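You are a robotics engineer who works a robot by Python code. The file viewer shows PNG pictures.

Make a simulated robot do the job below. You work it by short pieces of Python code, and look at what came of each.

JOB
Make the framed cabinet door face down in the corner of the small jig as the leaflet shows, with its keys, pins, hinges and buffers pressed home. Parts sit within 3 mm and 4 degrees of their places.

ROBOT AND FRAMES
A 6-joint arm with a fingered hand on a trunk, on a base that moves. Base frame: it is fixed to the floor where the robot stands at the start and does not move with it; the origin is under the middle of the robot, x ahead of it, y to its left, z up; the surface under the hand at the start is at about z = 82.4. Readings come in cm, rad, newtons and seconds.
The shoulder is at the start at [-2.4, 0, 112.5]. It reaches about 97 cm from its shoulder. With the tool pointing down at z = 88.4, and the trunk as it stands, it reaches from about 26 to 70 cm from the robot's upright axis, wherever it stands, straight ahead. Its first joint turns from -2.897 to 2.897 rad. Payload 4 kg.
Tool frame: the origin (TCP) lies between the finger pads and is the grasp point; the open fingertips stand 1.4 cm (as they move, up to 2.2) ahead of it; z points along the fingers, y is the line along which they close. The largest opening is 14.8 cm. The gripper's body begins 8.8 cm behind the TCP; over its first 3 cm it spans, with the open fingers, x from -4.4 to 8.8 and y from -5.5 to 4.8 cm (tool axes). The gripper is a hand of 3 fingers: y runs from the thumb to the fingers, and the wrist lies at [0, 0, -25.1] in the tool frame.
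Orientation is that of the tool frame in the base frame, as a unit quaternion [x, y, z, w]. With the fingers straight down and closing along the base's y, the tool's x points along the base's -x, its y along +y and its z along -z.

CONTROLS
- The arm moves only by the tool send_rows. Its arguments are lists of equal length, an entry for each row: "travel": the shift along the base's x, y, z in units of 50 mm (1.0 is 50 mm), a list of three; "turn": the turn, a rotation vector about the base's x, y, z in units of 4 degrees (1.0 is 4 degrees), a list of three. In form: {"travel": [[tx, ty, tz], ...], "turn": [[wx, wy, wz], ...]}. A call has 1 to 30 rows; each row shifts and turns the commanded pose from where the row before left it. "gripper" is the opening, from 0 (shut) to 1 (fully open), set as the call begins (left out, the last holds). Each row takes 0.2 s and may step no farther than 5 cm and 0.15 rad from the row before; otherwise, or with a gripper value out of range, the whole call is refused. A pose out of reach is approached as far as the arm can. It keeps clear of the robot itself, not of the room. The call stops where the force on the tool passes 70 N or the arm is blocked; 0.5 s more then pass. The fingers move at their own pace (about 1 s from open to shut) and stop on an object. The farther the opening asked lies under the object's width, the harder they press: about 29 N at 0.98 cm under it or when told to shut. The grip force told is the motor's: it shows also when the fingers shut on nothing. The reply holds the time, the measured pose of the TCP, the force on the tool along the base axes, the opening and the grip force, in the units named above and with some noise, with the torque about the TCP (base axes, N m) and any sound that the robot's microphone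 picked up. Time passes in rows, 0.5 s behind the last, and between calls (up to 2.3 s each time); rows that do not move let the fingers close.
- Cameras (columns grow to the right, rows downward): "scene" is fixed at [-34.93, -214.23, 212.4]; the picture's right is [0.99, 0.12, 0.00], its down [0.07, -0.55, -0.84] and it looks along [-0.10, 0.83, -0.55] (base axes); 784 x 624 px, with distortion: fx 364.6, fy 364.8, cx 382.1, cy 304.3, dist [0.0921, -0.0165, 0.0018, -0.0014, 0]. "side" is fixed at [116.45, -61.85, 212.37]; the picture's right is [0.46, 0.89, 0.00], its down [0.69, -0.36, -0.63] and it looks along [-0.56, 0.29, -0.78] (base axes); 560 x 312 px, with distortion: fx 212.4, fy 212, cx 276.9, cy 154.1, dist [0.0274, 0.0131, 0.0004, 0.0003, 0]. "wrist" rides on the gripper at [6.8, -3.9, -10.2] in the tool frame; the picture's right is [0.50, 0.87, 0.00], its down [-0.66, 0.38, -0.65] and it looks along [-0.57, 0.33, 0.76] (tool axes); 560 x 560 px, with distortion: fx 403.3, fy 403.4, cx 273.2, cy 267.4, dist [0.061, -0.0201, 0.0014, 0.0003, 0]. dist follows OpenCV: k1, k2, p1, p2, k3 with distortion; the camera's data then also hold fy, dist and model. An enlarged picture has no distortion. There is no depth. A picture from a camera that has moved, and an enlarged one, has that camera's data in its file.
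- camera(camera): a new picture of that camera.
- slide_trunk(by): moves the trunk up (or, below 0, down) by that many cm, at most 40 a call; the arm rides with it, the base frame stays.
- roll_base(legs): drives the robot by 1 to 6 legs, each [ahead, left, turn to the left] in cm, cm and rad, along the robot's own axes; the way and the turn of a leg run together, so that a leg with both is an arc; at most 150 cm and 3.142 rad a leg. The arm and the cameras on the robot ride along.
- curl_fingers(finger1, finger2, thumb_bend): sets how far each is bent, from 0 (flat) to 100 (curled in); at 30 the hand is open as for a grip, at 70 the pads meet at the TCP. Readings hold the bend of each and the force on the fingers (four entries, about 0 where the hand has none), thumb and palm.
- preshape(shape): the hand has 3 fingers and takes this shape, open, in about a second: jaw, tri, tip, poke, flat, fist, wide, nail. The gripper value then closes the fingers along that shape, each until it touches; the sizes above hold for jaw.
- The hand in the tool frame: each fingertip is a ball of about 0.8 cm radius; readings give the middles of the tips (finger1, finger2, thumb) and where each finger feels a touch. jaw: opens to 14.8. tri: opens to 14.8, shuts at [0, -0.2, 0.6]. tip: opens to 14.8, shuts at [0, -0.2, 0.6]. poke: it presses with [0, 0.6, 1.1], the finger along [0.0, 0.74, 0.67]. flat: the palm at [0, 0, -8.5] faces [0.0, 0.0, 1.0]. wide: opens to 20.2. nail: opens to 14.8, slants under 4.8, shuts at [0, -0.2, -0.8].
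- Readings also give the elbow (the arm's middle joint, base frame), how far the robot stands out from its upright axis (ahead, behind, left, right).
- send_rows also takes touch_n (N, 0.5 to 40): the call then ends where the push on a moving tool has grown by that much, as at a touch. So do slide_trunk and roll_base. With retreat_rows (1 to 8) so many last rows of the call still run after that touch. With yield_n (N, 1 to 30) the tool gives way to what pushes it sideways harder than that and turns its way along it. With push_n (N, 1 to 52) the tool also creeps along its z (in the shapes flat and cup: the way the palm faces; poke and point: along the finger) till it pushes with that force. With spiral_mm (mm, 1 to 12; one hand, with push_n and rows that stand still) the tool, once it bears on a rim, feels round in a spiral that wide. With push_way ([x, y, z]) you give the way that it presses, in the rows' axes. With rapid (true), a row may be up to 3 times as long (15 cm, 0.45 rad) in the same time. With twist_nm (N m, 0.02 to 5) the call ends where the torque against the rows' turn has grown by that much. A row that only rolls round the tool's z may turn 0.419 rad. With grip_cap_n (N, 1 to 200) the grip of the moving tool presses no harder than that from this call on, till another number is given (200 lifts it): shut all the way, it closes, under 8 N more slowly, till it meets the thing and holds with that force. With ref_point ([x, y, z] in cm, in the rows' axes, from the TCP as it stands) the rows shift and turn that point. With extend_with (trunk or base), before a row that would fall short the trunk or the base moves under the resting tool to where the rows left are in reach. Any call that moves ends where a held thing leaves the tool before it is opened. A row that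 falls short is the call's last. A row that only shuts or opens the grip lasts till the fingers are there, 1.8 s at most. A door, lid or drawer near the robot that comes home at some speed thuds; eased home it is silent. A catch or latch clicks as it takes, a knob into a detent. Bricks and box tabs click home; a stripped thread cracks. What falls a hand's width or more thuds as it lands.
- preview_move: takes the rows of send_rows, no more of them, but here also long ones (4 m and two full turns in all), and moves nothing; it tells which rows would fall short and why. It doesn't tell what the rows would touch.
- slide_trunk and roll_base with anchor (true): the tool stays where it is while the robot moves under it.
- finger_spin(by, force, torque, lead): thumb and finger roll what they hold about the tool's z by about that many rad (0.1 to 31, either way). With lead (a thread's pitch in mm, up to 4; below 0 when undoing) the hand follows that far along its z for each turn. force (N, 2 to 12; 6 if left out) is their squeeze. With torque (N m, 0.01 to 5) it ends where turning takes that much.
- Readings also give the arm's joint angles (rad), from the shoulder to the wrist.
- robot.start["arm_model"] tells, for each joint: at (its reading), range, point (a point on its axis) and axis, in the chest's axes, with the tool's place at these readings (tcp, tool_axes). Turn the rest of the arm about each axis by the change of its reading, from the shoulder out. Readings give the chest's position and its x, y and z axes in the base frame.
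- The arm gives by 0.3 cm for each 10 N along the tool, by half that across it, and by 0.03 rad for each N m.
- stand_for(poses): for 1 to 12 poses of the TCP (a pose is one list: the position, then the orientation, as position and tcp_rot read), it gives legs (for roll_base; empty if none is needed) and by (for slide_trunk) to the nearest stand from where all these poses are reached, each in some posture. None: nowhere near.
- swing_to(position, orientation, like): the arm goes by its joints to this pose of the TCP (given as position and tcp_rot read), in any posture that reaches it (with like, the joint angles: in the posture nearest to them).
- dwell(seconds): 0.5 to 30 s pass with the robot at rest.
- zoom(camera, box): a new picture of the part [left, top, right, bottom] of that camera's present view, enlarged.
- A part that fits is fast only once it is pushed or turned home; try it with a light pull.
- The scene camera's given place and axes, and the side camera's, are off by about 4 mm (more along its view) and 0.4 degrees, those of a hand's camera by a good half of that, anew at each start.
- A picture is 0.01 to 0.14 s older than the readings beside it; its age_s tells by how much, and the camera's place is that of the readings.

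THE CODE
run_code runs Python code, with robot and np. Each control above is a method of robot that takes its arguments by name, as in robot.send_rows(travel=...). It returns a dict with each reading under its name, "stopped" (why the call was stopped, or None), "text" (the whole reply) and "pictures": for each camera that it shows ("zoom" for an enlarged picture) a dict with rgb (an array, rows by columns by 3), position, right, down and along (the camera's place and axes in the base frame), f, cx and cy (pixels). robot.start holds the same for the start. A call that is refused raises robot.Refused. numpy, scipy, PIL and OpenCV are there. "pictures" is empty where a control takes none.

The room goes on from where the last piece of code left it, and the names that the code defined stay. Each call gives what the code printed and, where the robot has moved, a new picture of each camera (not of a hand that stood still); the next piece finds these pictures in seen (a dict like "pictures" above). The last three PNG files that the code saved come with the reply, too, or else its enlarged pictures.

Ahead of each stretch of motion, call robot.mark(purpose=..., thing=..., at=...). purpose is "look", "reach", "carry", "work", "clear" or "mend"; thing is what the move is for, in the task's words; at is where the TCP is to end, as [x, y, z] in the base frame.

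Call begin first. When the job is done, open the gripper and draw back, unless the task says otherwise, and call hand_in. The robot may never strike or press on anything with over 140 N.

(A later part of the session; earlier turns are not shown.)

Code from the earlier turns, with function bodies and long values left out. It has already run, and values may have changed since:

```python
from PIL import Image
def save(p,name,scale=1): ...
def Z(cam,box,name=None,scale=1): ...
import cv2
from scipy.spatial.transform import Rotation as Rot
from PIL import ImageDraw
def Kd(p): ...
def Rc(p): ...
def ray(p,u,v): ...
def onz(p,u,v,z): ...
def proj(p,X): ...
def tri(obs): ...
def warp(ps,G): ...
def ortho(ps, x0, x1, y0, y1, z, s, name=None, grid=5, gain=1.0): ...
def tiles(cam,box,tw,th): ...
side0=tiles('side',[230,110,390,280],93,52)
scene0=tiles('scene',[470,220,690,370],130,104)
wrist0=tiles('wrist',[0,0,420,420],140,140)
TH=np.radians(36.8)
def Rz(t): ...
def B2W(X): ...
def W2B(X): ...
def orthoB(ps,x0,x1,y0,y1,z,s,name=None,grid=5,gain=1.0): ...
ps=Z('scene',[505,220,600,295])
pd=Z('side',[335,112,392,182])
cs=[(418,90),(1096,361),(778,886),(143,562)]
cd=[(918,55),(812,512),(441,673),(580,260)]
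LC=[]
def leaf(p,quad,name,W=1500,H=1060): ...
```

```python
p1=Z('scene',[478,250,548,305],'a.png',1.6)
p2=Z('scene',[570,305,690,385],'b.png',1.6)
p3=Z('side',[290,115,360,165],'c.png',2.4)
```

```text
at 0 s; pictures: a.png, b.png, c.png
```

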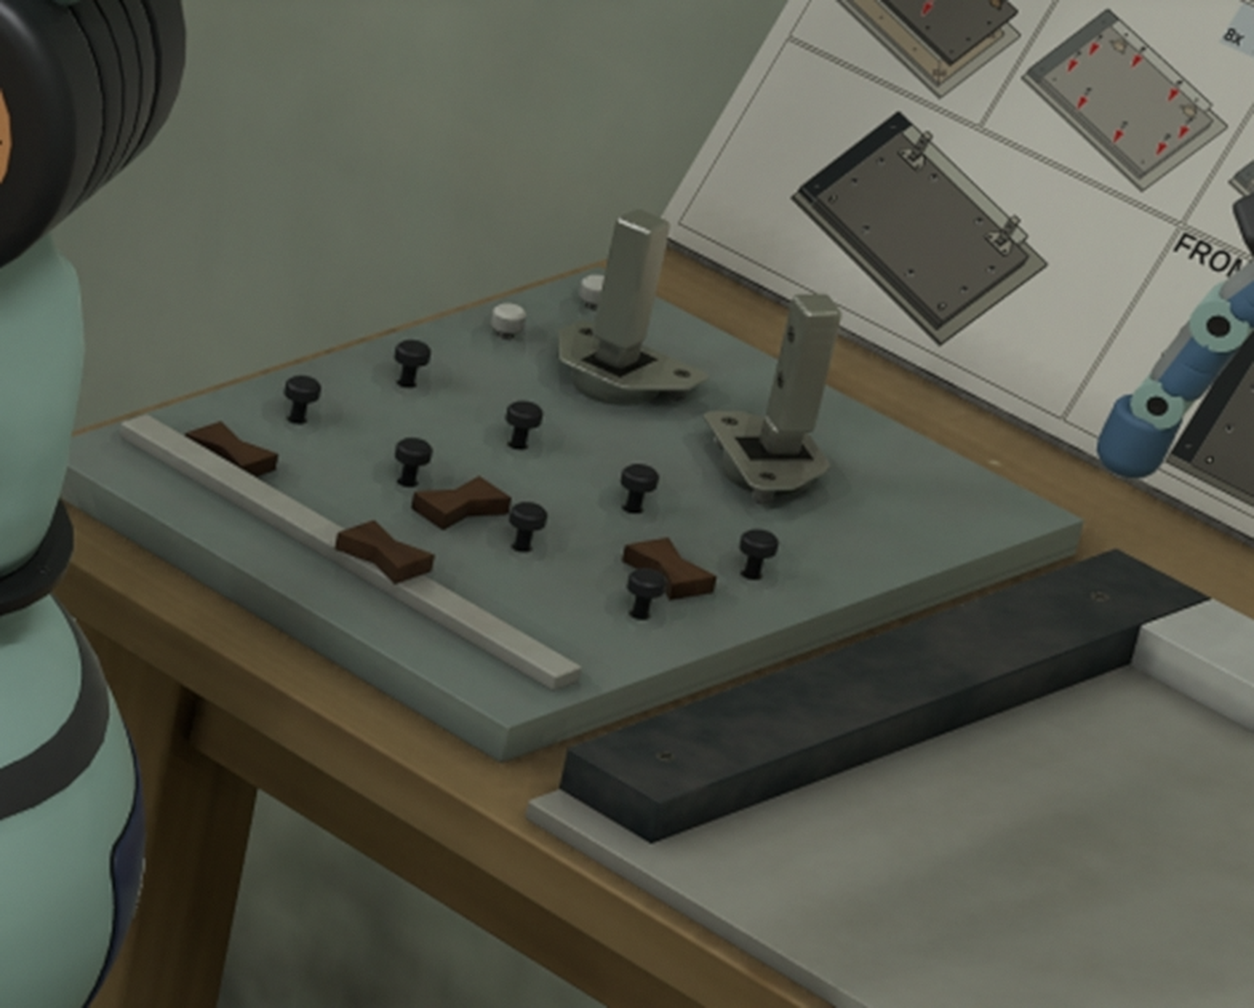

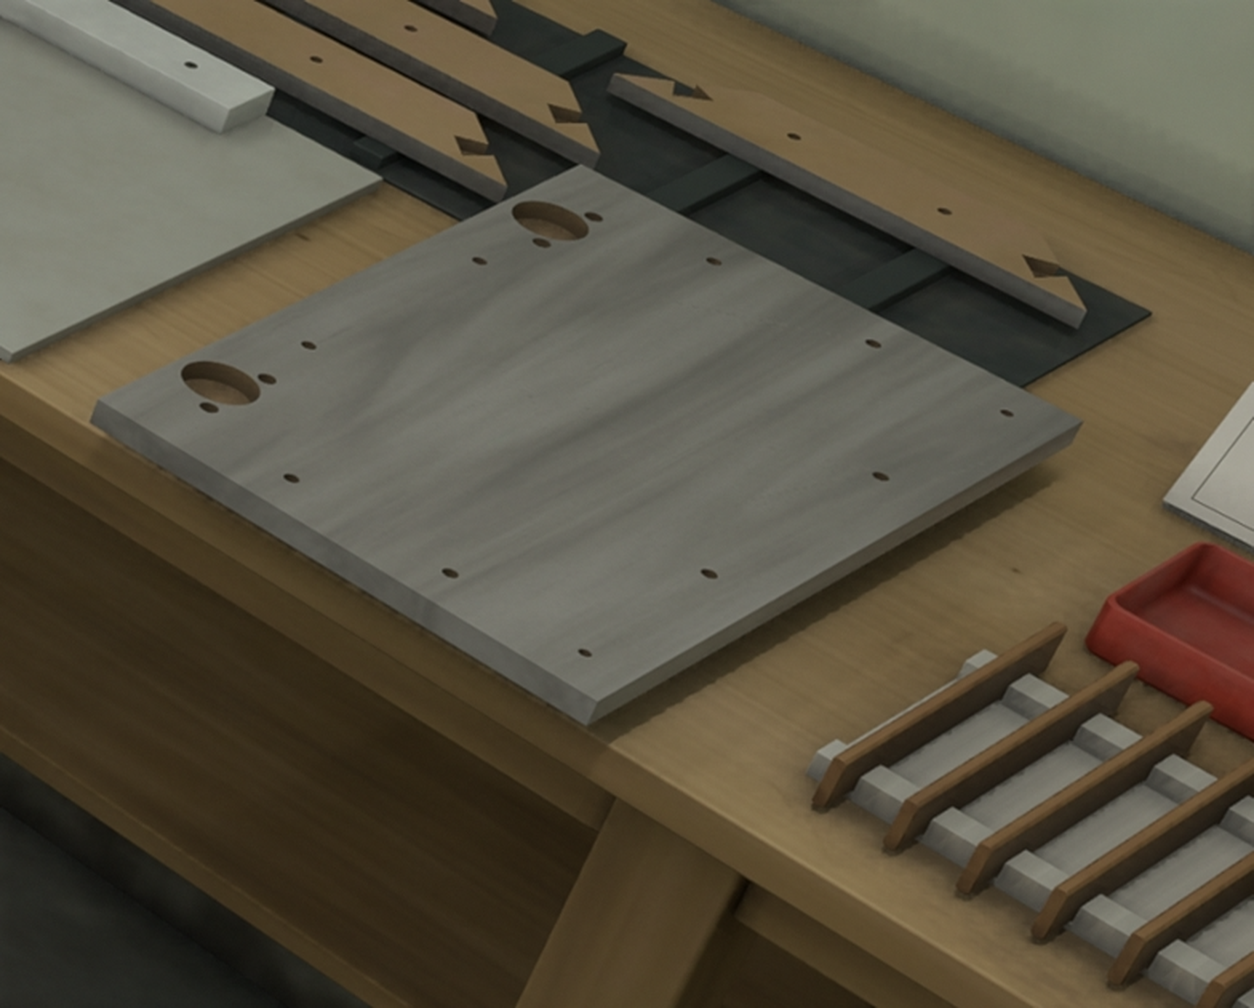

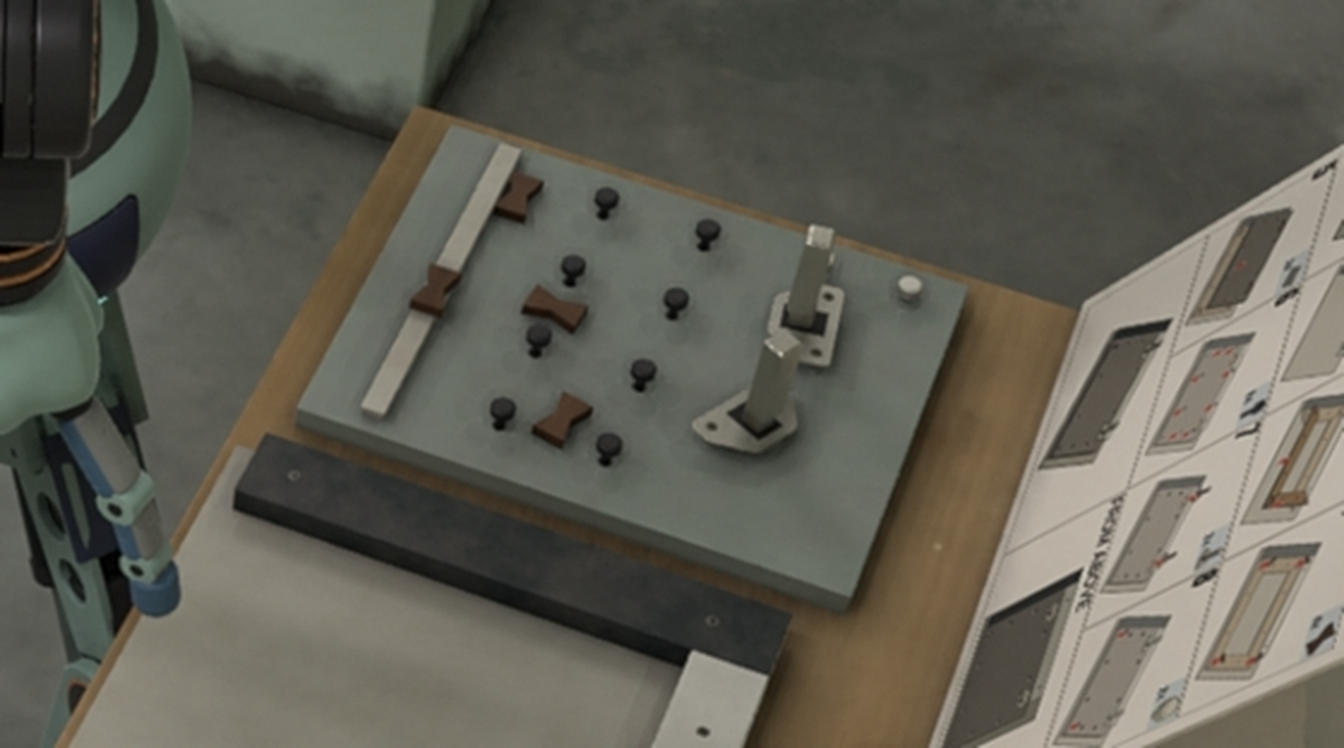

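```python
print(robot.start['position'],robot.start['tcp_rot'],robot.start['joint angles'],robot.start['fingertips'])
from scipy import ndimage as ndi
def best(ps,X,marg=25):
    bp=None;bd=-1
    for p in ps:
        u,v=proj(p,X); h,w=p['rgb'].shape[:2]
        d=min(u,w-u,v,h-v)
        if d>bd: bd=d;bp=p
    return bp if bd>marg else None
def patch(p,XB,half,s):
    n=int(round(2*half*s)); t=half-(np.arange(n)+0.5)/s
    G=np.stack([XB[0]+np.repeat(t[:,None],n,1),XB[1]+np.repeat(t[None,:],n,0),np.full((n,n),XB[2])],-1)
    return warp(p,B2W(G)),G
def blob(p,XB,half=1.2,s=50,rad=0.3,bright=False):
    im,G=patch(p,XB,half,s); g=im.astype(float).mean(2)
    if (g==0).mean()>0.02: return None
    if bright: g=255-g
    sm=ndi.gaussian_filter(g,rad*s*0.6)-ndi.gaussian_filter(g,rad*s*2)
    i,j=np.unravel_index(sm.argmin(),sm.shape); c=G[i,j].copy()
    for it in range(3):
        d=np.linalg.norm(G[...,:2]-c[:2],axis=-1)
        bg=np.median(g[(d>rad*1.5)&(d<rad*2.0)]); fg=np.percentile(g[d<rad*0.8],75)
        w=np.clip((bg-g)/(bg-fg+1e-6),0,1); w=np.clip((w-0.25)/0.5,0,1)*(d<rad*1.5)
        if w.sum()==0: return None
        c=(G*w[...,None]).sum((0,1))/w.sum()
    return c,2*np.sqrt(w.sum()/np.pi)/s,bg-fg
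LM0={'f1':(49.1,-19,85.2),'f2':(49.2,-45.9,85.2),
'L1a':(56.05,-35.05,85.3),'L1b':(56.1,-48.95,85.3),'L2a':(63.7,-35.7,85.3),'L2b':(63.5,-49.6,85.3),
'S1a':(71.1,-35,85.3),'S1b':(71.1,-42.9,85.3),'S2a':(71.4,-66.5,85.3),'S2b':(71.3,-74.4,85.3)}
pan=[(53,-71.5),(53,-79.5),(53,-86),(42.6,-65.4),(42.7,-85.7),(28.5,-65.5),(28.6,-85.7),(18.2,-71.6),(18.2,-79.7),(18.3,-86.1),(51.4,-66),(46.9,-66.1),(24.2,-66.2),(19.6,-66.2)]
for i,q in enumerate(pan):
    u,v=proj(side0[0],B2W([q[0],q[1],85.3])); LM0['P%d'%i]=tuple(W2B(onz(side0[0],u,v,88.2)))
OBS=[]
for k,X in LM0.items():
    ob=[];info=[]
    for nm,ps in (('side',side0),('scene',scene0),('wrist',wrist0)):
        p=best(ps,B2W(X))
        if p is None: continue
        b=blob(p,np.array(X))
        if b is None or b[2]<12: continue
        u,v=proj(p,B2W(b[0])); ob.append((p,u,v)); info.append((nm,b[0][:2].round(2).tolist(),round(b[1],2)))
        OBS.append((k,nm,p,u,v))
    if len(ob)>1:
        Y,e=tri(ob); print(k,W2B(Y).round(2),np.round(e,2),info)
    else: print(k,info)
```

```text
[40.05, -20.74, 109.98] [0.0, 1.0, 0.0, 0.0] [0.489, 0.183, 0.0, 1.738, 0.07, 1.105, -2.087] [[7.1, 4.13, 0.66], [-7.1, 4.08, 0.54], [-0.01, -8.19, 0.67]]
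f1 [ 49.11 -19.13  84.95] [0.27 0.28 0.12] [('side', [49.1, -18.99], np.float64(0.63)), ('scene', [48.65, -19.73], np.float64(0.65)), ('wrist', [48.68, -19.29], np.float64(0.68))]
f2 [ 49.2  -46.19  85.03] [0.36 0.28 0.17] [('side', [49.22, -45.88], np.float64(0.64)), ('scene', [48.91, -46.64], np.float64(0.64)), ('wrist', [48.78, -46.19], np.float64(0.67))]
L1a [ 56.02 -35.13  84.81] [0.31 0.26 0.13] [('side', [56.02, -35.08], np.float64(0.61)), ('scene', [55.16, -35.88], np.float64(0.63)), ('wrist', [55.22, -35.24], np.float64(0.66))]
L1b [ 56.07 -49.15  84.85] [0.37 0.28 0.17] [('side', [56.1, -48.97], np.float64(0.61)), ('scene', [55.31, -49.82], np.float64(0.63)), ('wrist', [55.26, -49.06], np.float64(0.66))]
L2a [ 63.75 -35.84  84.85] [0.31 0.27 0.11] [('side', [63.71, -35.77], np.float64(0.6)), ('scene', [62.92, -36.55], np.float64(0.63)), ('wrist', [62.89, -35.91], np.float64(0.65))]
L2b [ 63.56 -49.83  84.98] [0.31 0.31] [('side', [63.51, -49.66], np.float64(0.62)), ('scene', [62.79, -50.47], np.float64(0.64))]
S1a [ 71.15 -35.08  84.88] [0.29 0.25 0.1 ] [('side', [71.1, -35.01], np.float64(0.61)), ('scene', [70.37, -35.75], np.float64(0.62)), ('wrist', [70.25, -35.16], np.float64(0.65))]
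S1b [ 71.16 -43.09  84.91] [0.32 0.28 0.12] [('side', [71.11, -42.96], np.float64(0.61)), ('scene', [70.44, -43.73], np.float64(0.63)), ('wrist', [70.27, -43.07], np.float64(0.65))]
S2a [ 71.37 -66.83  84.95] [0.4  0.32 0.17] [('side', [71.36, -66.54], np.float64(0.64)), ('scene', [70.79, -67.37], np.float64(0.64)), ('wrist', [70.48, -66.53], np.float64(0.64))]
S2b [ 71.24 -74.78  84.98] [0.43 0.34 0.2 ] [('side', [71.25, -74.44], np.float64(0.62)), ('scene', [70.74, -75.31], np.float64(0.62)), ('wrist', [70.36, -74.41], np.float64(0.62))]
P0 [ 53.08 -72.77  88.79] [0.06 0.06] [('side', [53.03, -72.59], np.float64(0.64)), ('wrist', [53.93, -73.37], np.float64(0.83))]
P1 [ 53.08 -80.6   88.72] [0.04 0.04] [('side', [53.07, -80.48], np.float64(0.64)), ('scene', [53.97, -80.26], np.float64(0.78))]
P2 [ 53.09 -87.04  88.75] [0.11 0.11] [('side', [53.06, -86.78], np.float64(0.53)), ('scene', [53.99, -86.88], np.float64(0.76))]
P3 [('side', [42.89, -66.67], np.float64(0.62))]
P4 [('side', [43.0, -86.48], np.float64(0.64))]
P5 [('side', [29.09, -66.75], np.float64(0.63))]
P6 [('side', [29.2, -86.57], np.float64(0.63))]
P7 [('side', [19.01, -72.76], np.float64(0.63))]
P8 [('side', [19.06, -80.65], np.float64(0.63))]
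P9 [('side', [19.14, -86.96], np.float64(0.54))]
P10 [('side', [51.52, -67.27], np.float64(0.79))]
P11 [ 47.12 -66.96  87.59] [0.11 0.11] [('side', [47.09, -67.3], np.float64(0.79)), ('wrist', [46.56, -66.39], np.float64(0.75))]
P12 [('side', [24.91, -67.41], np.float64(0.78))]
P13 [('side', [20.46, -67.46], np.float64(0.77))]
at 0 s; pictures: none, as the robot has not moved
```

```python
def toolR(r): return Rot.from_quat(r['tcp_rot']).as_matrix()
def tipsW(r): return np.array(r['position'])+np.array(r['fingertips'])@toolR(r).T
def draw_tips(p,r,name,scale=1,rad=0.8):
    im=Image.fromarray(p['rgb']).resize((int(p['rgb'].shape[1]*scale),int(p['rgb'].shape[0]*scale)),Image.LANCZOS); d=ImageDraw.Draw(im)
    for T in tipsW(r):
        v=T-p['position']; v/=np.linalg.norm(v); a=np.cross(v,[0.3,0.2,1]); a/=np.linalg.norm(a); b=np.cross(v,a)
        t=np.linspace(0,2*np.pi,40); c=proj(p,T+rad*(np.outer(np.cos(t),a)+np.outer(np.sin(t),b)))
        d.line([tuple((q+0.5)*scale-0.5) for q in c],fill=(255,255,0))
    im.save(name)
p=Z('wrist',[190,340,340,560]); draw_tips(p,robot.start,'a.png',1.6)
p=Z('scene',[530,235,600,295]); draw_tips(p,robot.start,'b.png',1.6)
def quatB(phi_deg):
    # tool down, tool y pointing along bench angle phi
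    R=Rz(TH+np.radians(phi_deg)-np.pi/2)@np.diag([-1.,1,-1])
    return Rot.from_matrix(R).as_quat()
def pose(XB,phi): return list(map(float,B2W(XB)))+list(map(float,quatB(phi)))
for nm,ps in {'S1':[pose([72,-39,85],0),pose([34,-19,84],-90)],'S2':[pose([72,-70.5,85],0),pose([34,-53,84],90)],
  'all':[pose([72,-39,85],0),pose([72,-70.5,85],0),pose([34,-19,84],-90),pose([24,-34,84],0),pose([34,-53,84],90)],
  'small':[pose([50,14,85],0),pose([26,3,85],0),pose([25,-51,87],0),pose([44,-51,87],0),pose([25,-17,87],0),pose([25,-28,87],0)]}.items():
    print(nm,robot.stand_for(poses=ps)['text'])
```

```text
S1 legs: [[37.5, -22.5, 0.0], [0.0, 0.0, 0.262]]
by: -20.0
S2 legs: [[45.0, -37.5, 0.0], [0.0, 0.0, 0.262]]
by: -20.0
all legs: [[45.0, -37.5, 0.0], [0.0, 0.0, 1.047]]
by: -20.0
small legs: [[15.0, -7.5, 0.0]]
by: -20.0
at 0 s; pictures: scene, wrist, side, a.png, b.png
```

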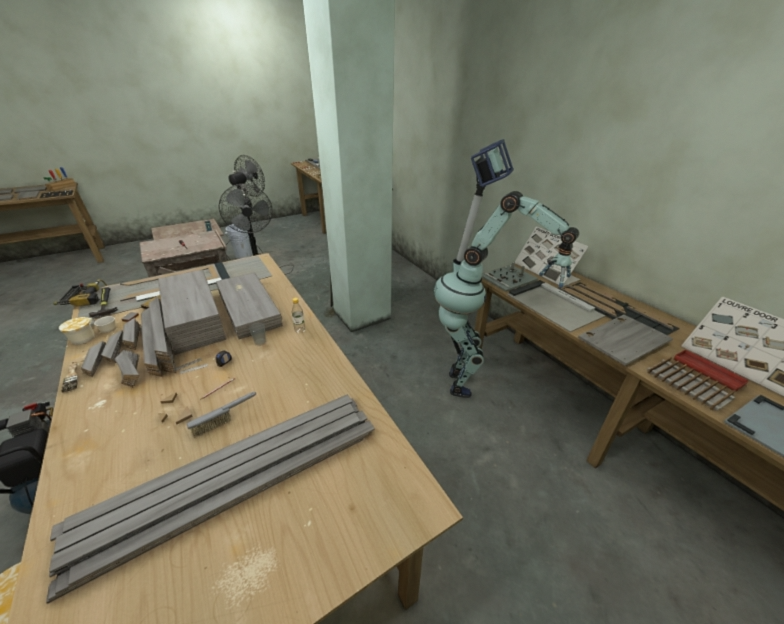

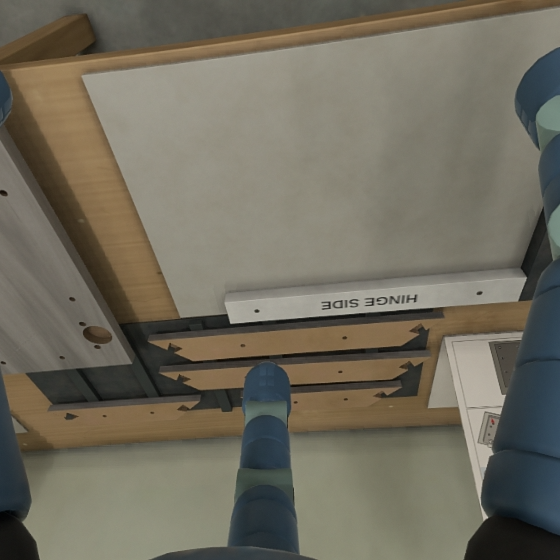

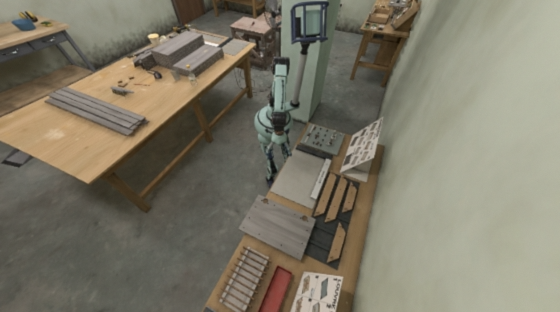

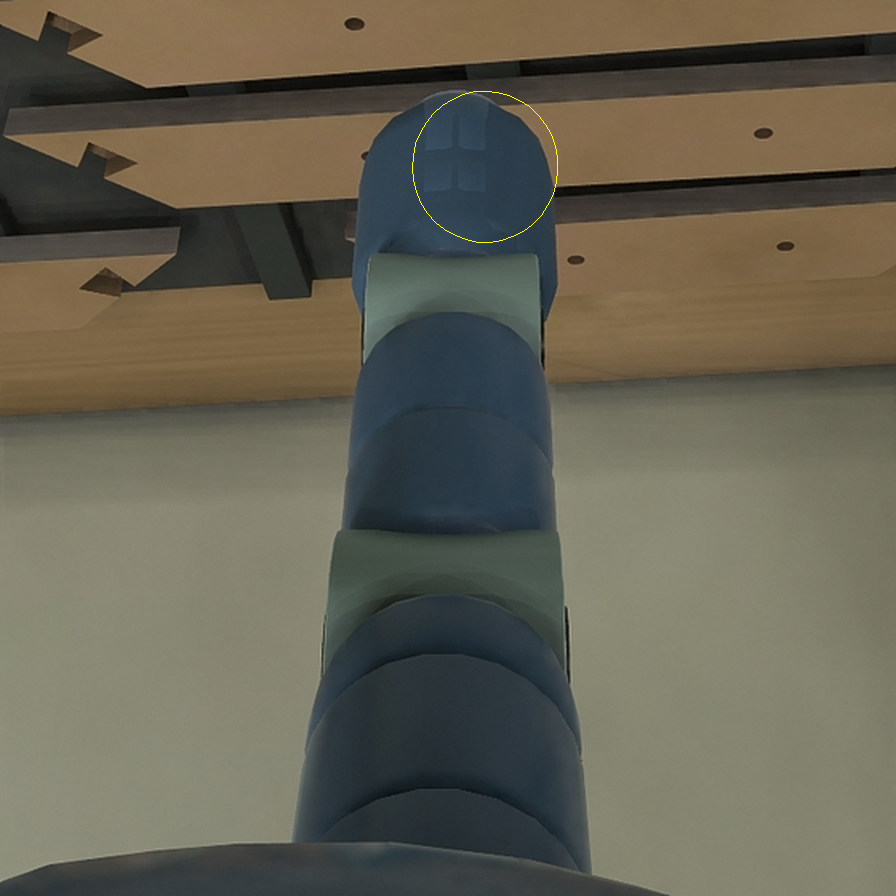

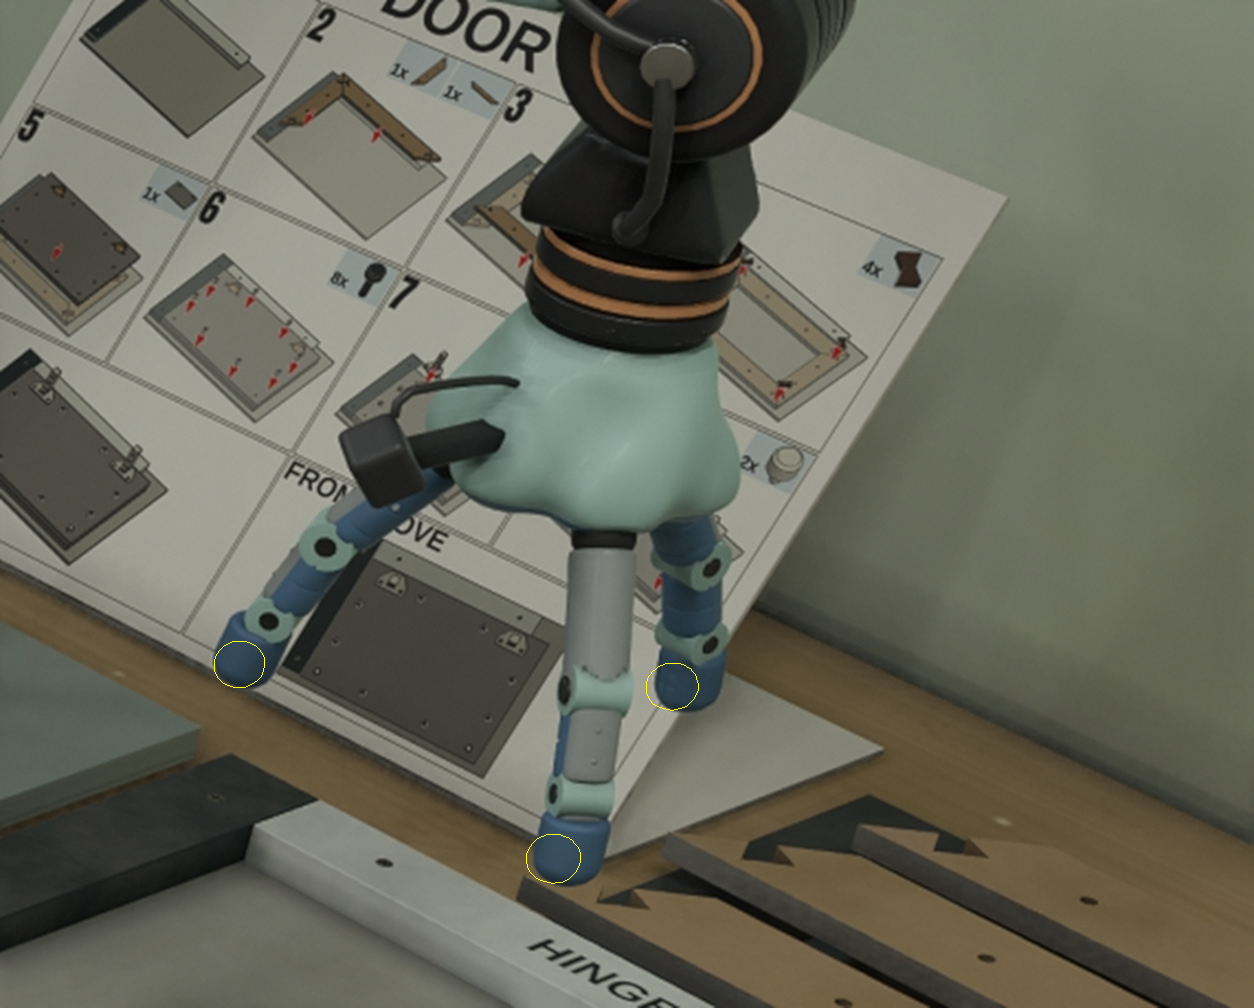

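```python
q1=Z('scene',[400,230,600,410],'a.png',1.6)
q2=Z('side',[235,85,330,205],'b.png',2.6)
q3=Z('scene',[400,125,560,290],'c.png',1.3)
```

```text
at 0 s; pictures: a.png, b.png, c.png
```

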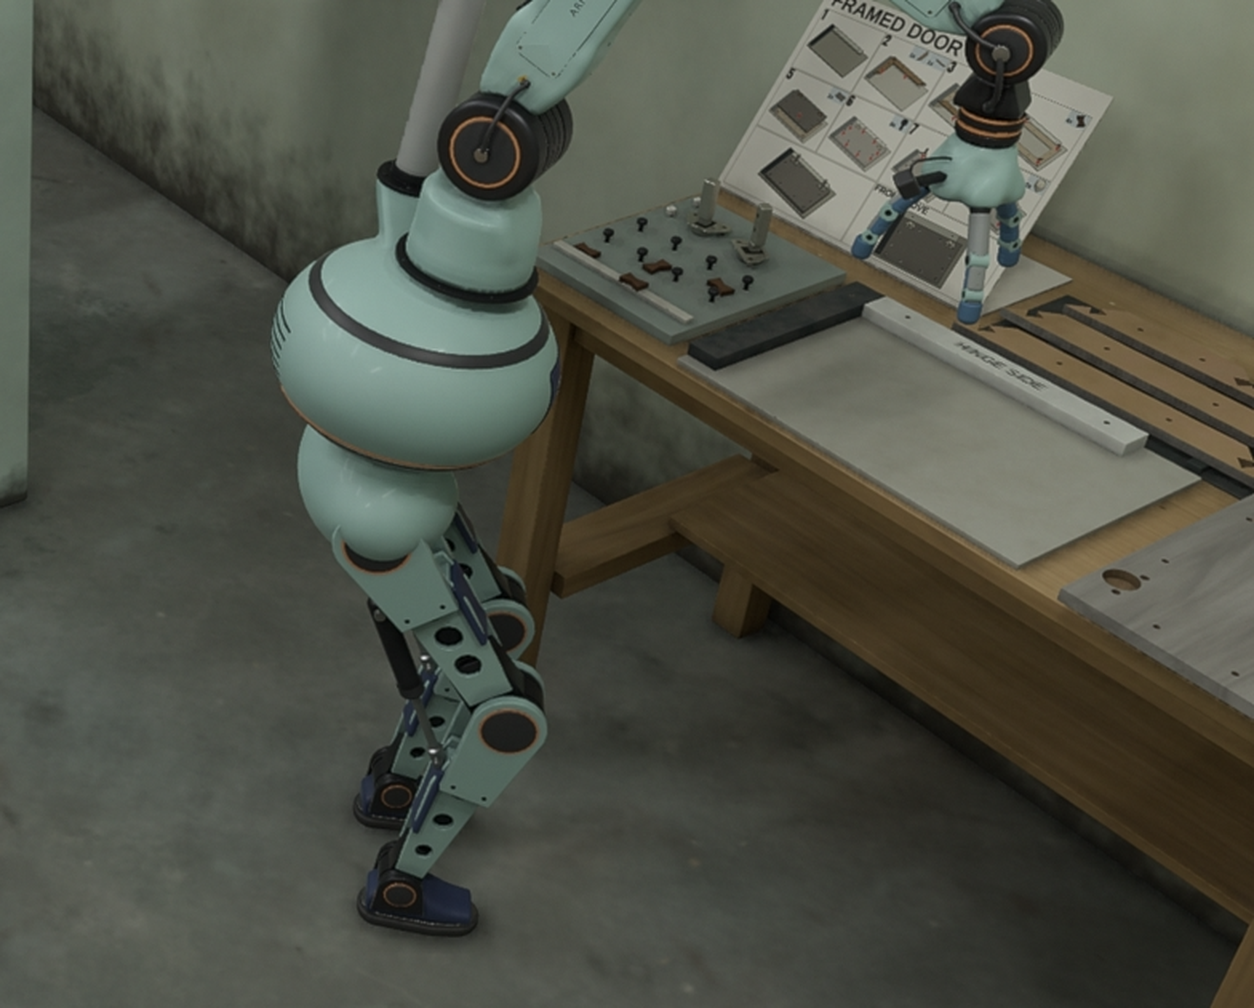

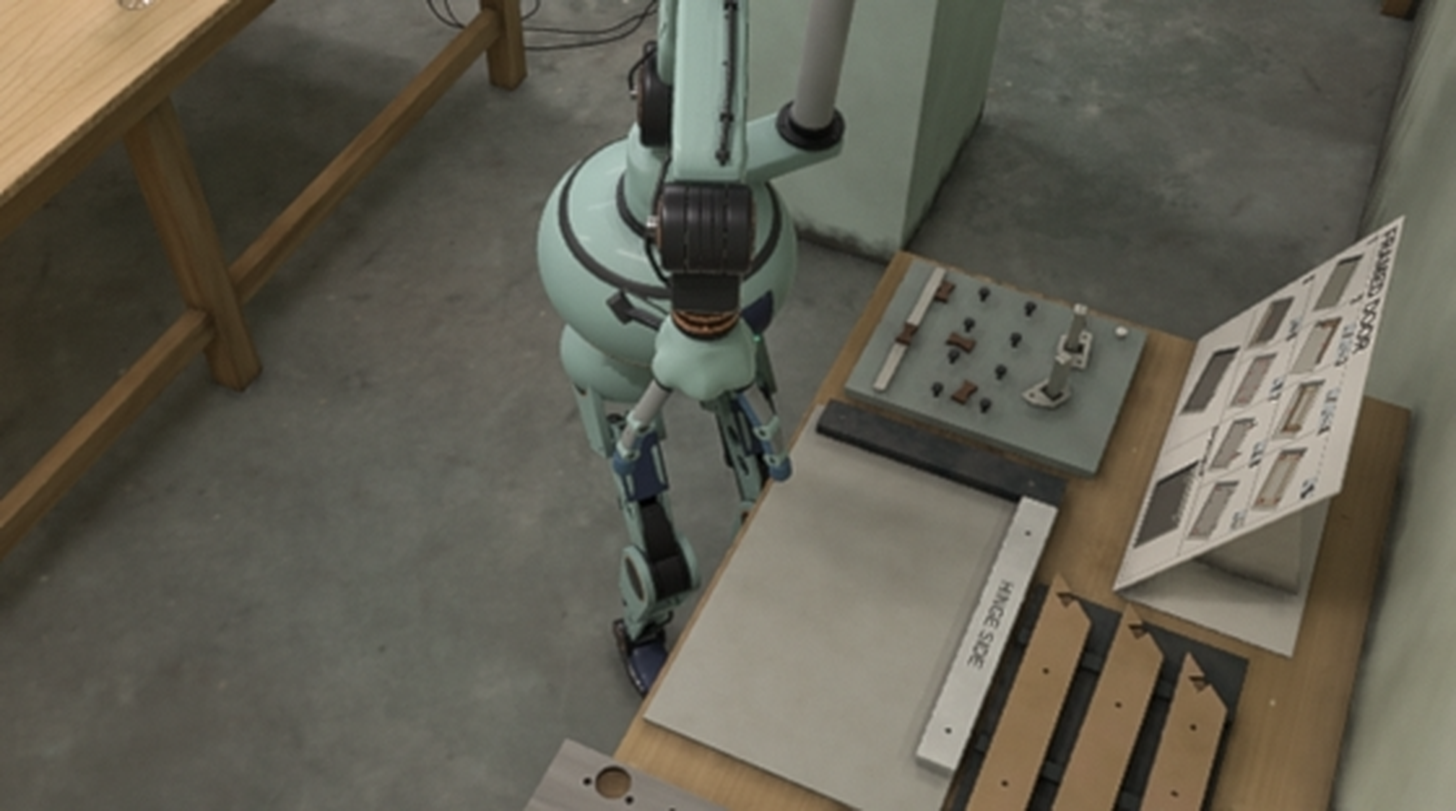

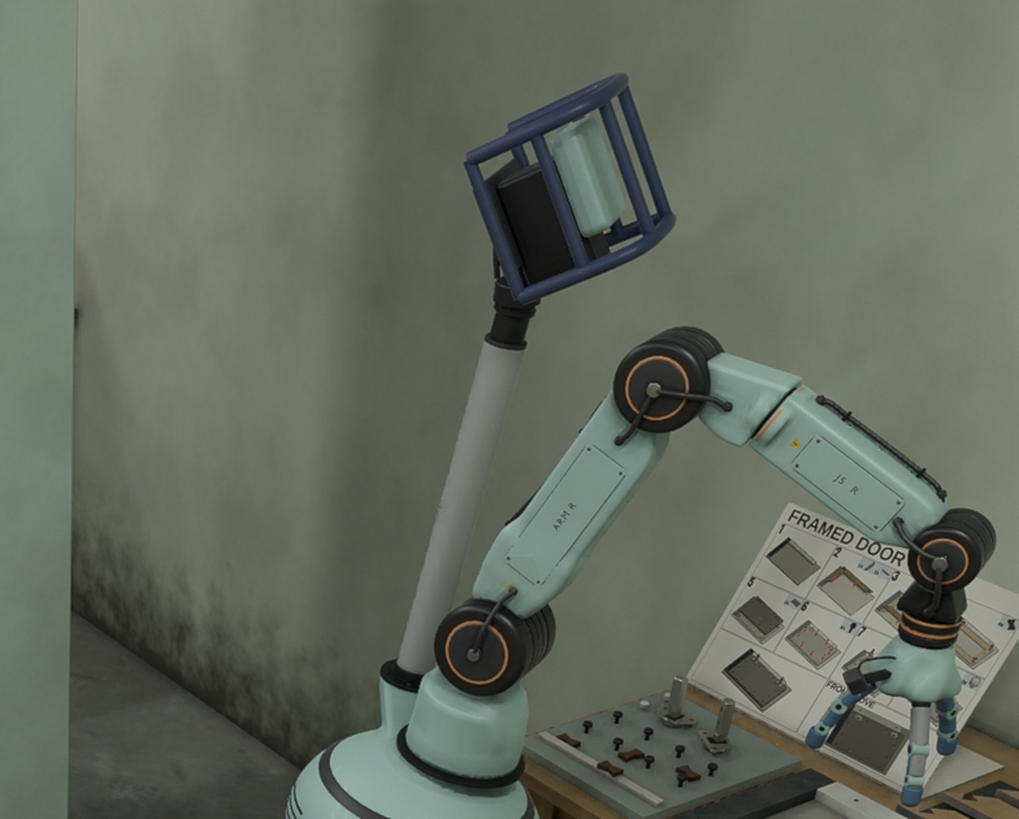

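```python
X,e=tri([(q1,415/1.6,352/1.6),(q2,667/2.6,250/2.6)]); print('torso centre',X.round(1),e)
for q,a,b,s in ((q1,(271,345),(559,360),1.6),(q2,(538,252),(797,248),2.6)):
    ra,rb=ray(q,a[0]/s,a[1]/s),ray(q,b[0]/s,b[1]/s)
    print('radius',np.linalg.norm(X-q['position'])*np.sin(np.arccos(ra@rb)/2))
print('knee',tri([(q1,545/1.6,725/1.6),(q2,675/2.6,585/2.6)]))
for i in range(6):
    r=robot.camera(camera='wrist'); p=r['pictures']['wrist']; print(list(r.keys()) if i==0 else '',p['position'],p['right'],p['along'])
AM=robot.start['arm_model']
def fk(q):
    R=np.eye(3);t=np.zeros(3); pts=[]
    for i in range(7):
        a=np.array(AM['axis'][i]);P=np.array(AM['point'][i]); pts.append(R@P+t)
        if np.linalg.norm(a)<0.5: continue
        Ri=Rot.from_rotvec(a/np.linalg.norm(a)*(q[i]-AM['at'][i])).as_matrix()
        t=t+R@(P-Ri@P); R=R@Ri
    return R@np.array(AM['tcp'])+t,R@np.array(AM['tool_axes']).T,pts
from scipy.optimize import least_squares
LO=np.array([r[0] for r in AM['range']]);HI=np.array([r[1] for r in AM['range']]); IDX=[0,1,3,4,5,6]
def ik(Xc,Rc_,q0):
    def full(x):
        q=np.zeros(7);q[IDX]=x;return q
    def res(x):
        t,R,_=fk(full(x)); return np.r_[t-Xc,20*Rot.from_matrix(R@Rc_.T).as_rotvec()]
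    s=least_squares(res,np.clip(np.array(q0)[IDX],LO[IDX]+1e-3,HI[IDX]-1e-3),bounds=(LO[IDX],HI[IDX]))
    return full(s.x),np.linalg.norm(s.fun)
CH0=np.array(robot.start['chest position'])-[0.26,0.24,0]; CR0=np.array(robot.start['chest axes']).T
def RB(phi): return Rz(np.radians(phi)-np.pi/2)@np.diag([-1.,1,-1])
def reach(stand,XB,R,q0=None):
    # stand = x,y,heading(deg) in bench frame
    Rs=Rz(np.radians(stand[2])); Xl=Rs.T@(np.array(XB)-[stand[0],stand[1],0]); Xc=CR0.T@(Xl-CH0); Rc_=CR0.T@Rs.T@R
    if q0 is None:
        al=np.arctan2(Xl[1],Xl[0]+2.4); y=(Rs.T@R)[:,1]; d=(np.arctan2(y[1],y[0])-al+np.pi)%(2*np.pi)-np.pi
        q0=[-al,0.5,0,1.6,0,1.0,-d]
    return ik(Xc,Rc_,q0)
for st in [(7,-54,0),(7,-52,0)]:
  print(st)
  for X,ph in [((72.2,-40,85.3),0),((72.2,-40,92),0),((72.4,-69.5,85.3),0),((72.4,-69.5,93),0),((42,-36,85),180),((34.6,-20,85),-90),((25.6,-32,85),0),((34.6,-50,85),90)]:
    q,e=reach(st,X,RB(ph)); print(X,ph,q.round(2),round(e,2))
```

```text
torso centre [-8.9  0.1 84.1] [0.250748320562675, 0.2507483205626486]
radius 16.8259689884244
radius 16.865560221899052
knee (array([ 11.35503312, -10.00433466,  37.51732777]), [1.5547793419802667, 1.5547793419802782])
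['stopped', 'text', 'taken', 'pictures'] [ 33.21 -24.76 120.19] [-5.011e-01  8.654e-01 -2.000e-04] [ 0.5662  0.3277 -0.7564]
 [ 33.21 -24.76 120.19] [-5.011e-01  8.654e-01 -2.000e-04] [ 0.5662  0.3277 -0.7564]
 [ 33.21 -24.76 120.19] [-5.011e-01  8.654e-01 -2.000e-04] [ 0.5662  0.3277 -0.7564]
 [ 33.21 -24.76 120.19] [-5.011e-01  8.654e-01 -2.000e-04] [ 0.5662  0.3277 -0.7564]
 [ 33.21 -24.76 120.19] [-5.011e-01  8.654e-01 -2.000e-04] [ 0.5662  0.3277 -0.7564]
 [ 33.21 -24.76 120.19] [-5.011e-01  8.654e-01 -2.000e-04] [ 0.5662  0.3277 -0.7564]
(7, -54, 0)
(72.2, -40, 85.3) 0 [-0.21  1.1   0.    0.78 -0.03  1.13  0.22] 0.0
(72.2, -40, 92) 0 [-0.21  1.01  0.    0.77 -0.03  1.24  0.22] 0.0
(72.4, -69.5, 85.3) 0 [ 0.22  1.12  0.    0.73  0.03  1.16 -0.23] 0.0
(72.4, -69.5, 93) 0 [ 0.22  1.02  0.    0.72  0.03  1.28 -0.23] 0.0
(42, -36, 85) 180 [-0.45  0.51  0.    2.12 -0.15  0.4  -2.56] 0.0
(34.6, -20, 85) -90 [-0.84  0.6   0.    1.98 -0.22  0.48  2.6 ] 0.0
(25.6, -32, 85) 0 [-0.8   0.41  0.    2.47 -0.53  0.19  1.31] 0.0
(34.6, -50, 85) 90 [-0.14  0.37  0.    2.48 -0.11  0.16 -1.33] 0.0
(7, -52, 0)
(72.2, -40, 85.3) 0 [-0.18  1.08  0.    0.82 -0.03  1.11  0.19] 0.0
(72.2, -40, 92) 0 [-0.18  0.99  0.    0.81 -0.03  1.22  0.19] 0.0
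(72.4, -69.5, 85.3) 0 [ 0.25  1.15  0.    0.68  0.04  1.18 -0.26] 0.0
(72.4, -69.5, 93) 0 [ 0.25  1.05  0.    0.66  0.03  1.3  -0.26] 0.0
(42, -36, 85) 180 [-0.4   0.5   0.    2.14 -0.14  0.38 -2.61] 0.0
(34.6, -20, 85) -90 [-0.81  0.57  0.    2.04 -0.22  0.45  2.58] 0.0
(25.6, -32, 85) 0 [-0.75  0.39  0.    2.52 -0.6   0.16  1.34] 0.0
(34.6, -50, 85) 90 [-0.07  0.37  0.    2.48 -0.06  0.16 -1.44] 0.0
at 0 s; pictures: none, as the robot has not moved
```

```python
from scipy.spatial.transform import Slerp
S={'r':robot.start,'stand':0}
PICS=[]   # wrist pictures with their stand index
def note(r,show=True):
    S['r']=r
    if 'wrist' in r.get('pictures',{}): PICS.append(dict(p=r['pictures']['wrist'],stand=S['stand'],r=r))
    if show: rep(r)
    return r
def curB(r=None):
    r=r or S['r']; return W2B(r['position']),Rz(TH).T@toolR(r)
def phi_of(R): return np.degrees(np.arctan2(R[1,1],R[0,1]))
def rep(r=None):
    r=r or S['r']; X,R=curB(r)
    print('t',r['time_s'],'stop',r['stopped'],'| B',X.round(2),'phi %.2f'%phi_of(R),'z-axis',R[:,2].round(4),'F',W2B(r['force']).round(1),'T',W2B(r['ft_torque']).round(2),'w',r['grip_width'],'gf',r['gripper_force'])
    print('   tips',r['fingertips'],'ff',r['finger forces'],'bend',r['bend'],'q',r['joint angles'])
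    for l in r['text'].split('\n'):
        k=l.split(':')[0]
        if k not in ('time_s','position','tcp_rot','force','ft_torque','grip_width','gripper_force','shape','bend','finger forces','fingertips','joint angles','elbow','trunk travel left (down, up)','robot x, y, heading','stands out','chest position','chest axes'): print('   >>',l)
def standB(r=None):
    r=r or S['r']; x,y,h=r['robot x, y, heading']; b=W2B([x,y,0]); return b[0],b[1],np.degrees(h-TH)
def leg_to(st):
    x,y,h=standB(); th=np.radians(st[2]-h); d=Rz(np.radians(h)).T@np.array([st[0]-x,st[1]-y,0])
    a=Rz(-th/2)@d/np.sinc(th/2/np.pi); return [float(a[0]),float(a[1]),float(th)]
def mark(purpose,thing,XB): robot.mark(purpose=purpose,thing=thing,at=[round(float(v),1) for v in B2W(XB)])
mark('reach','short frame rail',(47,-72.7,110))
leg=leg_to((7,-52,0)); print(leg)
r=robot.roll_base(legs=[leg]); S['stand']=1; note(r); print(standB(),r['chest position'],r['chest axes'],r['stands out'])
```

```text
[23.154222146141407, -48.091213684886945, 0.6432811647339133]
t 5.0 stop None | B [ 46.19 -73.22 109.82] phi 89.42 z-axis [ 0.  0. -1.] F [-0.3  0.1  0.4] T [-0.01  0.01 -0.01] w 14.79 gf 0.0
   tips [[7.1, 4.13, 0.66], [-7.1, 4.08, 0.54], [-0.01, -8.19, 0.67]] ff [0.0, 0.0, 0.0, 0.0, 0.0, 0.1] bend [30.0, 30.0, 30.0] q [0.489, 0.182, 0.0, 1.738, 0.07, 1.105, -2.087]
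(np.float64(6.011964544734938), np.float64(-52.42870475524691), np.float64(-0.646363127245055)) [31.81, -41.14, 112.9] [[0.7985, 0.5872, -0.1324], [-0.5924, 0.8056, 0.0001], [0.1067, 0.0784, 0.9912]] [48.3, 27.8, 34.9, 29.9]
at 5 s; pictures: scene, wrist, side
```

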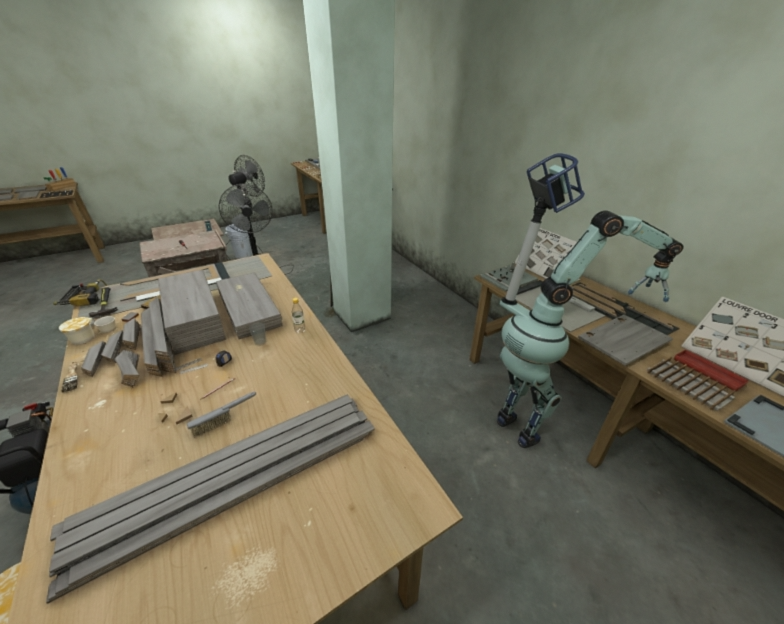

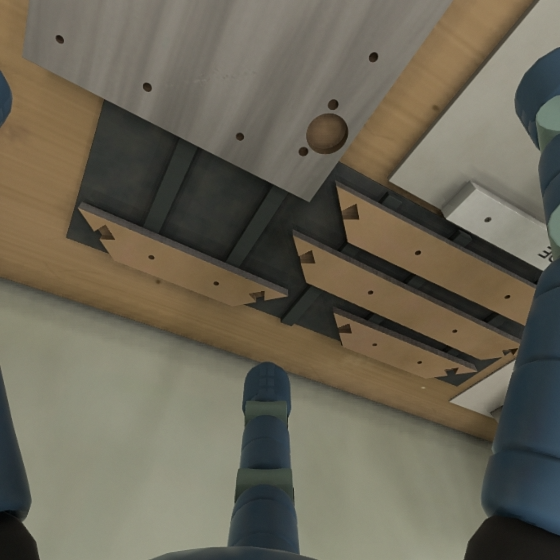

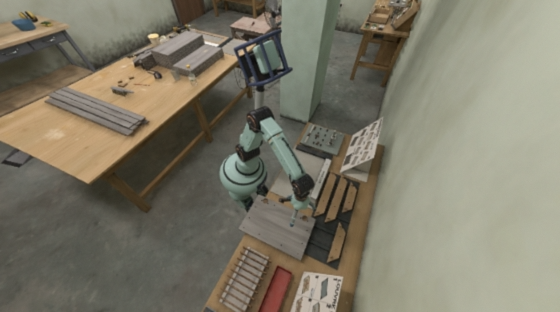

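```python
CAL={'wrist':np.zeros(6),'side':np.zeros(6),'scene':np.zeros(6)}   # dpos(3) in camera axes, rotvec(3) in camera axes
ST={0:np.zeros(3),1:np.zeros(3)}  # odometry->true : dx,dy,dyaw about pivot, in world axes
PIV=B2W([40,-35,0])
def stT(s,st=None):
    d=ST[s] if st is None else st; R=Rz(d[2]); return R,PIV-R@PIV+np.array([d[0],d[1],0])
def corr(p,cam,stand=None,cal=None,st=None,eps=None):
    c=CAL[cam] if cal is None else cal
    R=Rc(p).T; o=np.array(p['position'],float)+R@c[:3]; R=R@Rot.from_rotvec(c[3:]).as_matrix()
    if cam=='wrist':
        if eps is not None:
            tcp=o+R[:,2]*12.8; Re=Rot.from_rotvec(eps[3:]).as_matrix(); o=tcp+Re@(o-tcp)+eps[:3]; R=Re@R
        Rs,ts=stT(S['stand'] if stand is None else stand,st); o=Rs@o+ts; R=Rs@R
    q=dict(p); q['position']=o; q['right'],q['down'],q['along']=R[:,0],R[:,1],R[:,2]; return q
def curB(r=None):
    r=r or S['r']; Rs,ts=stT(S['stand']); return W2B(Rs@np.array(r['position'])+ts),Rz(TH).T@Rs@toolR(r)
def standB(r=None):
    r=r or S['r']; x,y,h=r['robot x, y, heading']; Rs,ts=stT(S['stand']); b=W2B(Rs@np.array([x,y,0])+ts); return np.array([b[0],b[1],np.degrees(h+ST[S['stand']][2]-TH)])
LM={'f1':[49.11,-19.13,84.95],'f2':[49.2,-46.19,85.0],'L1a':[56.02,-35.13,84.9],'L1b':[56.07,-49.15,84.9],'L2a':[63.75,-35.84,84.9],'L2b':[63.56,-49.83,84.9],
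'S1a':[71.15,-35.08,84.9],'S1b':[71.16,-43.09,84.9],'S2a':[71.37,-66.83,84.9],'S2b':[71.24,-74.78,84.9]}
for i,q in enumerate(pan):
    u,v=proj(side0[0],B2W([q[0],q[1],85.3])); LM['P%d'%i]=list(W2B(onz(side0[0],u,v,88.75))+[0,-0.1,0])
LM={k:np.array(v,float) for k,v in LM.items()}
RAD={k:0.32 for k in LM}; RAD.update({'P2':.27,'P9':.27,'P10':.4,'P11':.4,'P12':.4,'P13':.4})
OBS=[]; VIEW={}
def strip(p): return {k:v for k,v in p.items() if k!='rgb'}
def addobs(k,cam,p,view,stand,half=1.1,verbose=True):
    pc=corr(p,cam,stand); b=blob(pc,LM[k],half=half,rad=RAD[k])
    if b is None or b[2]<12 or abs(b[1]/2-RAD[k])>0.07:
        return None
    u,v=proj(pc,B2W(b[0])); OBS.append(dict(k=k,cam=cam,p=strip(p),view=view,stand=stand,uv=np.array([u,v]))); return b
for k in LM:
    for nm,ps in (('side',side0),('scene',scene0),('wrist',wrist0)):
        p=best(ps,B2W(LM[k]))
        if p is not None: addobs(k,nm,p,nm+'0',0)
def wfull(): return robot.camera(camera='wrist')['pictures']['wrist']
def zoomat(XB,cam='wrist',cm=3.0,full=None):
    full=full or robot.camera(camera=cam)['pictures'][cam]; pc=corr(full,cam); X=B2W(XB); u,v=proj(pc,X); h,w=full['rgb'].shape[:2]
    if not(3<u<w-3 and 3<v<h-3): return None
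    s=max(w/12,full['f']*cm/2/((X-pc['position'])@pc['along'])); s=min(s,w/2); sv=s*h/w
    u=np.clip(u,s,w-s); v=np.clip(v,sv,h-sv)
    return Z(cam,[int(u-s),int(v-sv),int(u+s),int(v+sv)])
NV=[0]
def observe(keys=None,half=1.1):
    full=wfull(); NV[0]+=1; out={}
    for k in (keys or list(LM)):
        if k in GONE: continue
        p=zoomat(LM[k],cm=half*3.2,full=full)
        if p is None: continue
        b=addobs(k,'wrist',p,'w%d'%NV[0],S['stand'],half)
        if b is not None: out[k]=(b[0]-LM[k])[:2].round(2).tolist()
    print('seen',out); return out
GONE=set()
PAIRS=[('L1a','L1b',14),('L2a','L2b',14),('S1a','S1b',8),('S2a','S2b',8)]
ZPRI={}
def bundle(show=True):
    from scipy.sparse import lil_matrix
    ks=[k for k in LM if any(o['k']==k for o in OBS)]; sts=[s for s in ST if s>0]; views=sorted({o['view'] for o in OBS if o['cam']=='wrist'})
    ki={k:i for i,k in enumerate(ks)}; nk=3*len(ks); cams=['wrist','side','scene']
    x0=np.concatenate([LM[k] for k in ks]+[CAL[c] for c in cams]+[ST[s] for s in sts]+[VIEW.get(v,np.zeros(6)) for v in views])
    oc=nk; os_=oc+18; ov=os_+3*len(sts)
    groups={}
    for i,o in enumerate(OBS): groups.setdefault(o['view'],[]).append(i)
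    pre={}
    for v,idx in groups.items():
        o0=OBS[idx[0]]; R0=Rc(o0['p'])
        d=np.array([R0@ray(OBS[i]['p'],*OBS[i]['uv']) for i in idx]); pre[v]=(o0,d[:,:2]/d[:,2:],np.array([ki[OBS[i]['k']] for i in idx]))
    L0=x0[:nk].copy()
    def res(x):
        L=x[:nk].reshape(-1,3); LW=B2W(L); out=[]
        for v,(o0,n,li) in pre.items():
            c=cams.index(o0['cam']); s=o0['stand']
            st=x[os_+3*sts.index(s):][:3] if s>0 else np.zeros(3)
            eps=x[ov+6*views.index(v):][:6] if c==0 else None
            q=corr(o0['p'],o0['cam'],s,x[oc+6*c:oc+6*c+6],st,eps)
            cc=(LW[li]-q['position'])@np.array([q['right'],q['down'],q['along']]).T
            e=(cc[:,:2]/cc[:,2:]-n)*cc[:,2:]; out.append((e/(0.012 if c==0 else 0.04)).ravel())
        out.append(x[oc:oc+6]/np.r_[[.25]*3,[.005]*3]); out.append(x[oc+6:oc+18]/np.tile(np.r_[[.6]*3,[.008]*3],2))
        out.append(x[os_:ov]/np.tile([3,3,.05],len(sts))); out.append(x[ov:]/np.tile(np.r_[[.035]*3,[.0012]*3],len(views)))
        out.append((x[:nk]-L0)/3)
        out.append(np.array([(np.linalg.norm(L[ki[a]]-L[ki[b]])-d)/0.02 for a,b,d in PAIRS if a in ki and b in ki]))
        out.append(np.array([(L[ki[k]][2]-z)/sg for k,(z,sg) in ZPRI.items() if k in ki]))
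        return np.concatenate(out)
    s=least_squares(res,x0,loss='soft_l1',f_scale=2.0,x_scale='jac',max_nfev=30); x=s.x
    for k in ks: LM[k]=x[3*ki[k]:3*ki[k]+3].copy()
    for i,c in enumerate(cams): CAL[c]=x[oc+6*i:oc+6*i+6].copy()
    for i,t in enumerate(sts): ST[t]=x[os_+3*i:os_+3*i+3].copy()
    for i,v in enumerate(views): VIEW[v]=x[ov+6*i:ov+6*i+6].copy()
    r=res(x); j=0; bad=[]
    for v,idx in groups.items():
        for i in idx:
            if np.hypot(r[j],r[j+1])>5: bad.append((v,OBS[i]['k'],round(float(np.hypot(r[j],r[j+1])),1)))
            j+=2
    sd=np.sqrt(np.diag(np.linalg.inv(s.jac.T@s.jac)))
    if show:
        print('rms',np.sqrt(np.mean(r[:j]**2)).round(2),'bad',bad); print('wrist cal',CAL['wrist'].round(4),'sd',sd[oc:oc+6].round(4)); print('stands',{k:v.round(4).tolist() for k,v in ST.items()})
        print('last view eps',VIEW['w%d'%NV[0]].round(4) if 'w%d'%NV[0] in VIEW else None)
observe(half=1.6); bundle()
for k in LM: print(k,LM[k].round(2),sum(o['k']==k for o in OBS))
print(CAL)
```

```text
seen {'f2': [-0.29, -0.14], 'L1a': [-0.39, -0.3], 'L1b': [-0.35, -0.21], 'L2a': [-0.41, -0.25], 'L2b': [-0.41, -0.19], 'S1a': [-0.43, -0.24], 'S1b': [-0.4, -0.19], 'S2a': [-0.35, -0.05], 'S2b': [-0.33, -0.04], 'P0': [-1.15, -0.05], 'P1': [-1.09, 0.22], 'P2': [-1.1, 0.55], 'P3': [-0.69, -0.38], 'P10': [-1.03, -0.35], 'P11': [-0.88, -0.28]}
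rms 0.21 bad []
wrist cal [ 0.0905  0.0449  0.0132  0.0029  0.0013 -0.0012] sd [0.2196 0.2221 0.2165 0.0021 0.0024 0.0028]
stands {0: [0.0, 0.0, 0.0], 1: [0.0034, 0.1736, -0.0033]}
last view eps [ 0.      0.      0.0232  0.0011 -0.0003 -0.    ]
f1 [ 48.73 -19.03  84.91] 3
f2 [ 48.87 -46.05  84.9 ] 4
L1a [ 55.68 -35.    84.68] 4
L1b [ 55.76 -49.    84.67] 4
L2a [ 63.44 -35.67  84.66] 4
L2b [ 63.25 -49.66  84.66] 4
S1a [ 70.87 -34.9   84.64] 4
S1b [ 70.91 -42.9   84.63] 4
S2a [ 71.16 -66.65  84.61] 4
S2b [ 71.05 -74.64  84.6 ] 4
P0 [ 52.66 -72.48  86.75] 2
P1 [ 52.71 -80.47  86.74] 2
P2 [ 52.71 -86.87  86.72] 2
P3 [ 42.38 -66.54  86.88] 2
P4 [ 42.71 -87.09  88.69] 1
P5 [ 28.8  -67.39  88.71] 1
P6 [ 28.92 -87.19  88.72] 1
P7 [ 18.75 -73.41  88.74] 1
P8 [ 18.8  -81.29  88.75] 1
P9 [ 18.89 -87.59  88.76] 1
P10 [ 51.13 -67.11  86.77] 2
P11 [ 46.64 -67.13  86.79] 2
P12 [ 24.63 -68.05  88.73] 1
P13 [ 20.18 -68.1   88.72] 1
{'wrist': array([ 0.09048867,  0.04492328,  0.01315497,  0.00290274,  0.00126916,
       -0.00120133]), 'side': array([-4.87391630e-01,  1.38506732e-01, -5.30310213e-01,  5.08879096e-04,
       -4.14808377e-04, -2.33221699e-04]), 'scene': array([ 0.21562966, -0.23139265,  0.08444543,  0.0013884 , -0.00270749,
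        0.00427166])}
at 5 s; pictures: 076_zoom.png, 077_zoom.png, 078_zoom.png
```

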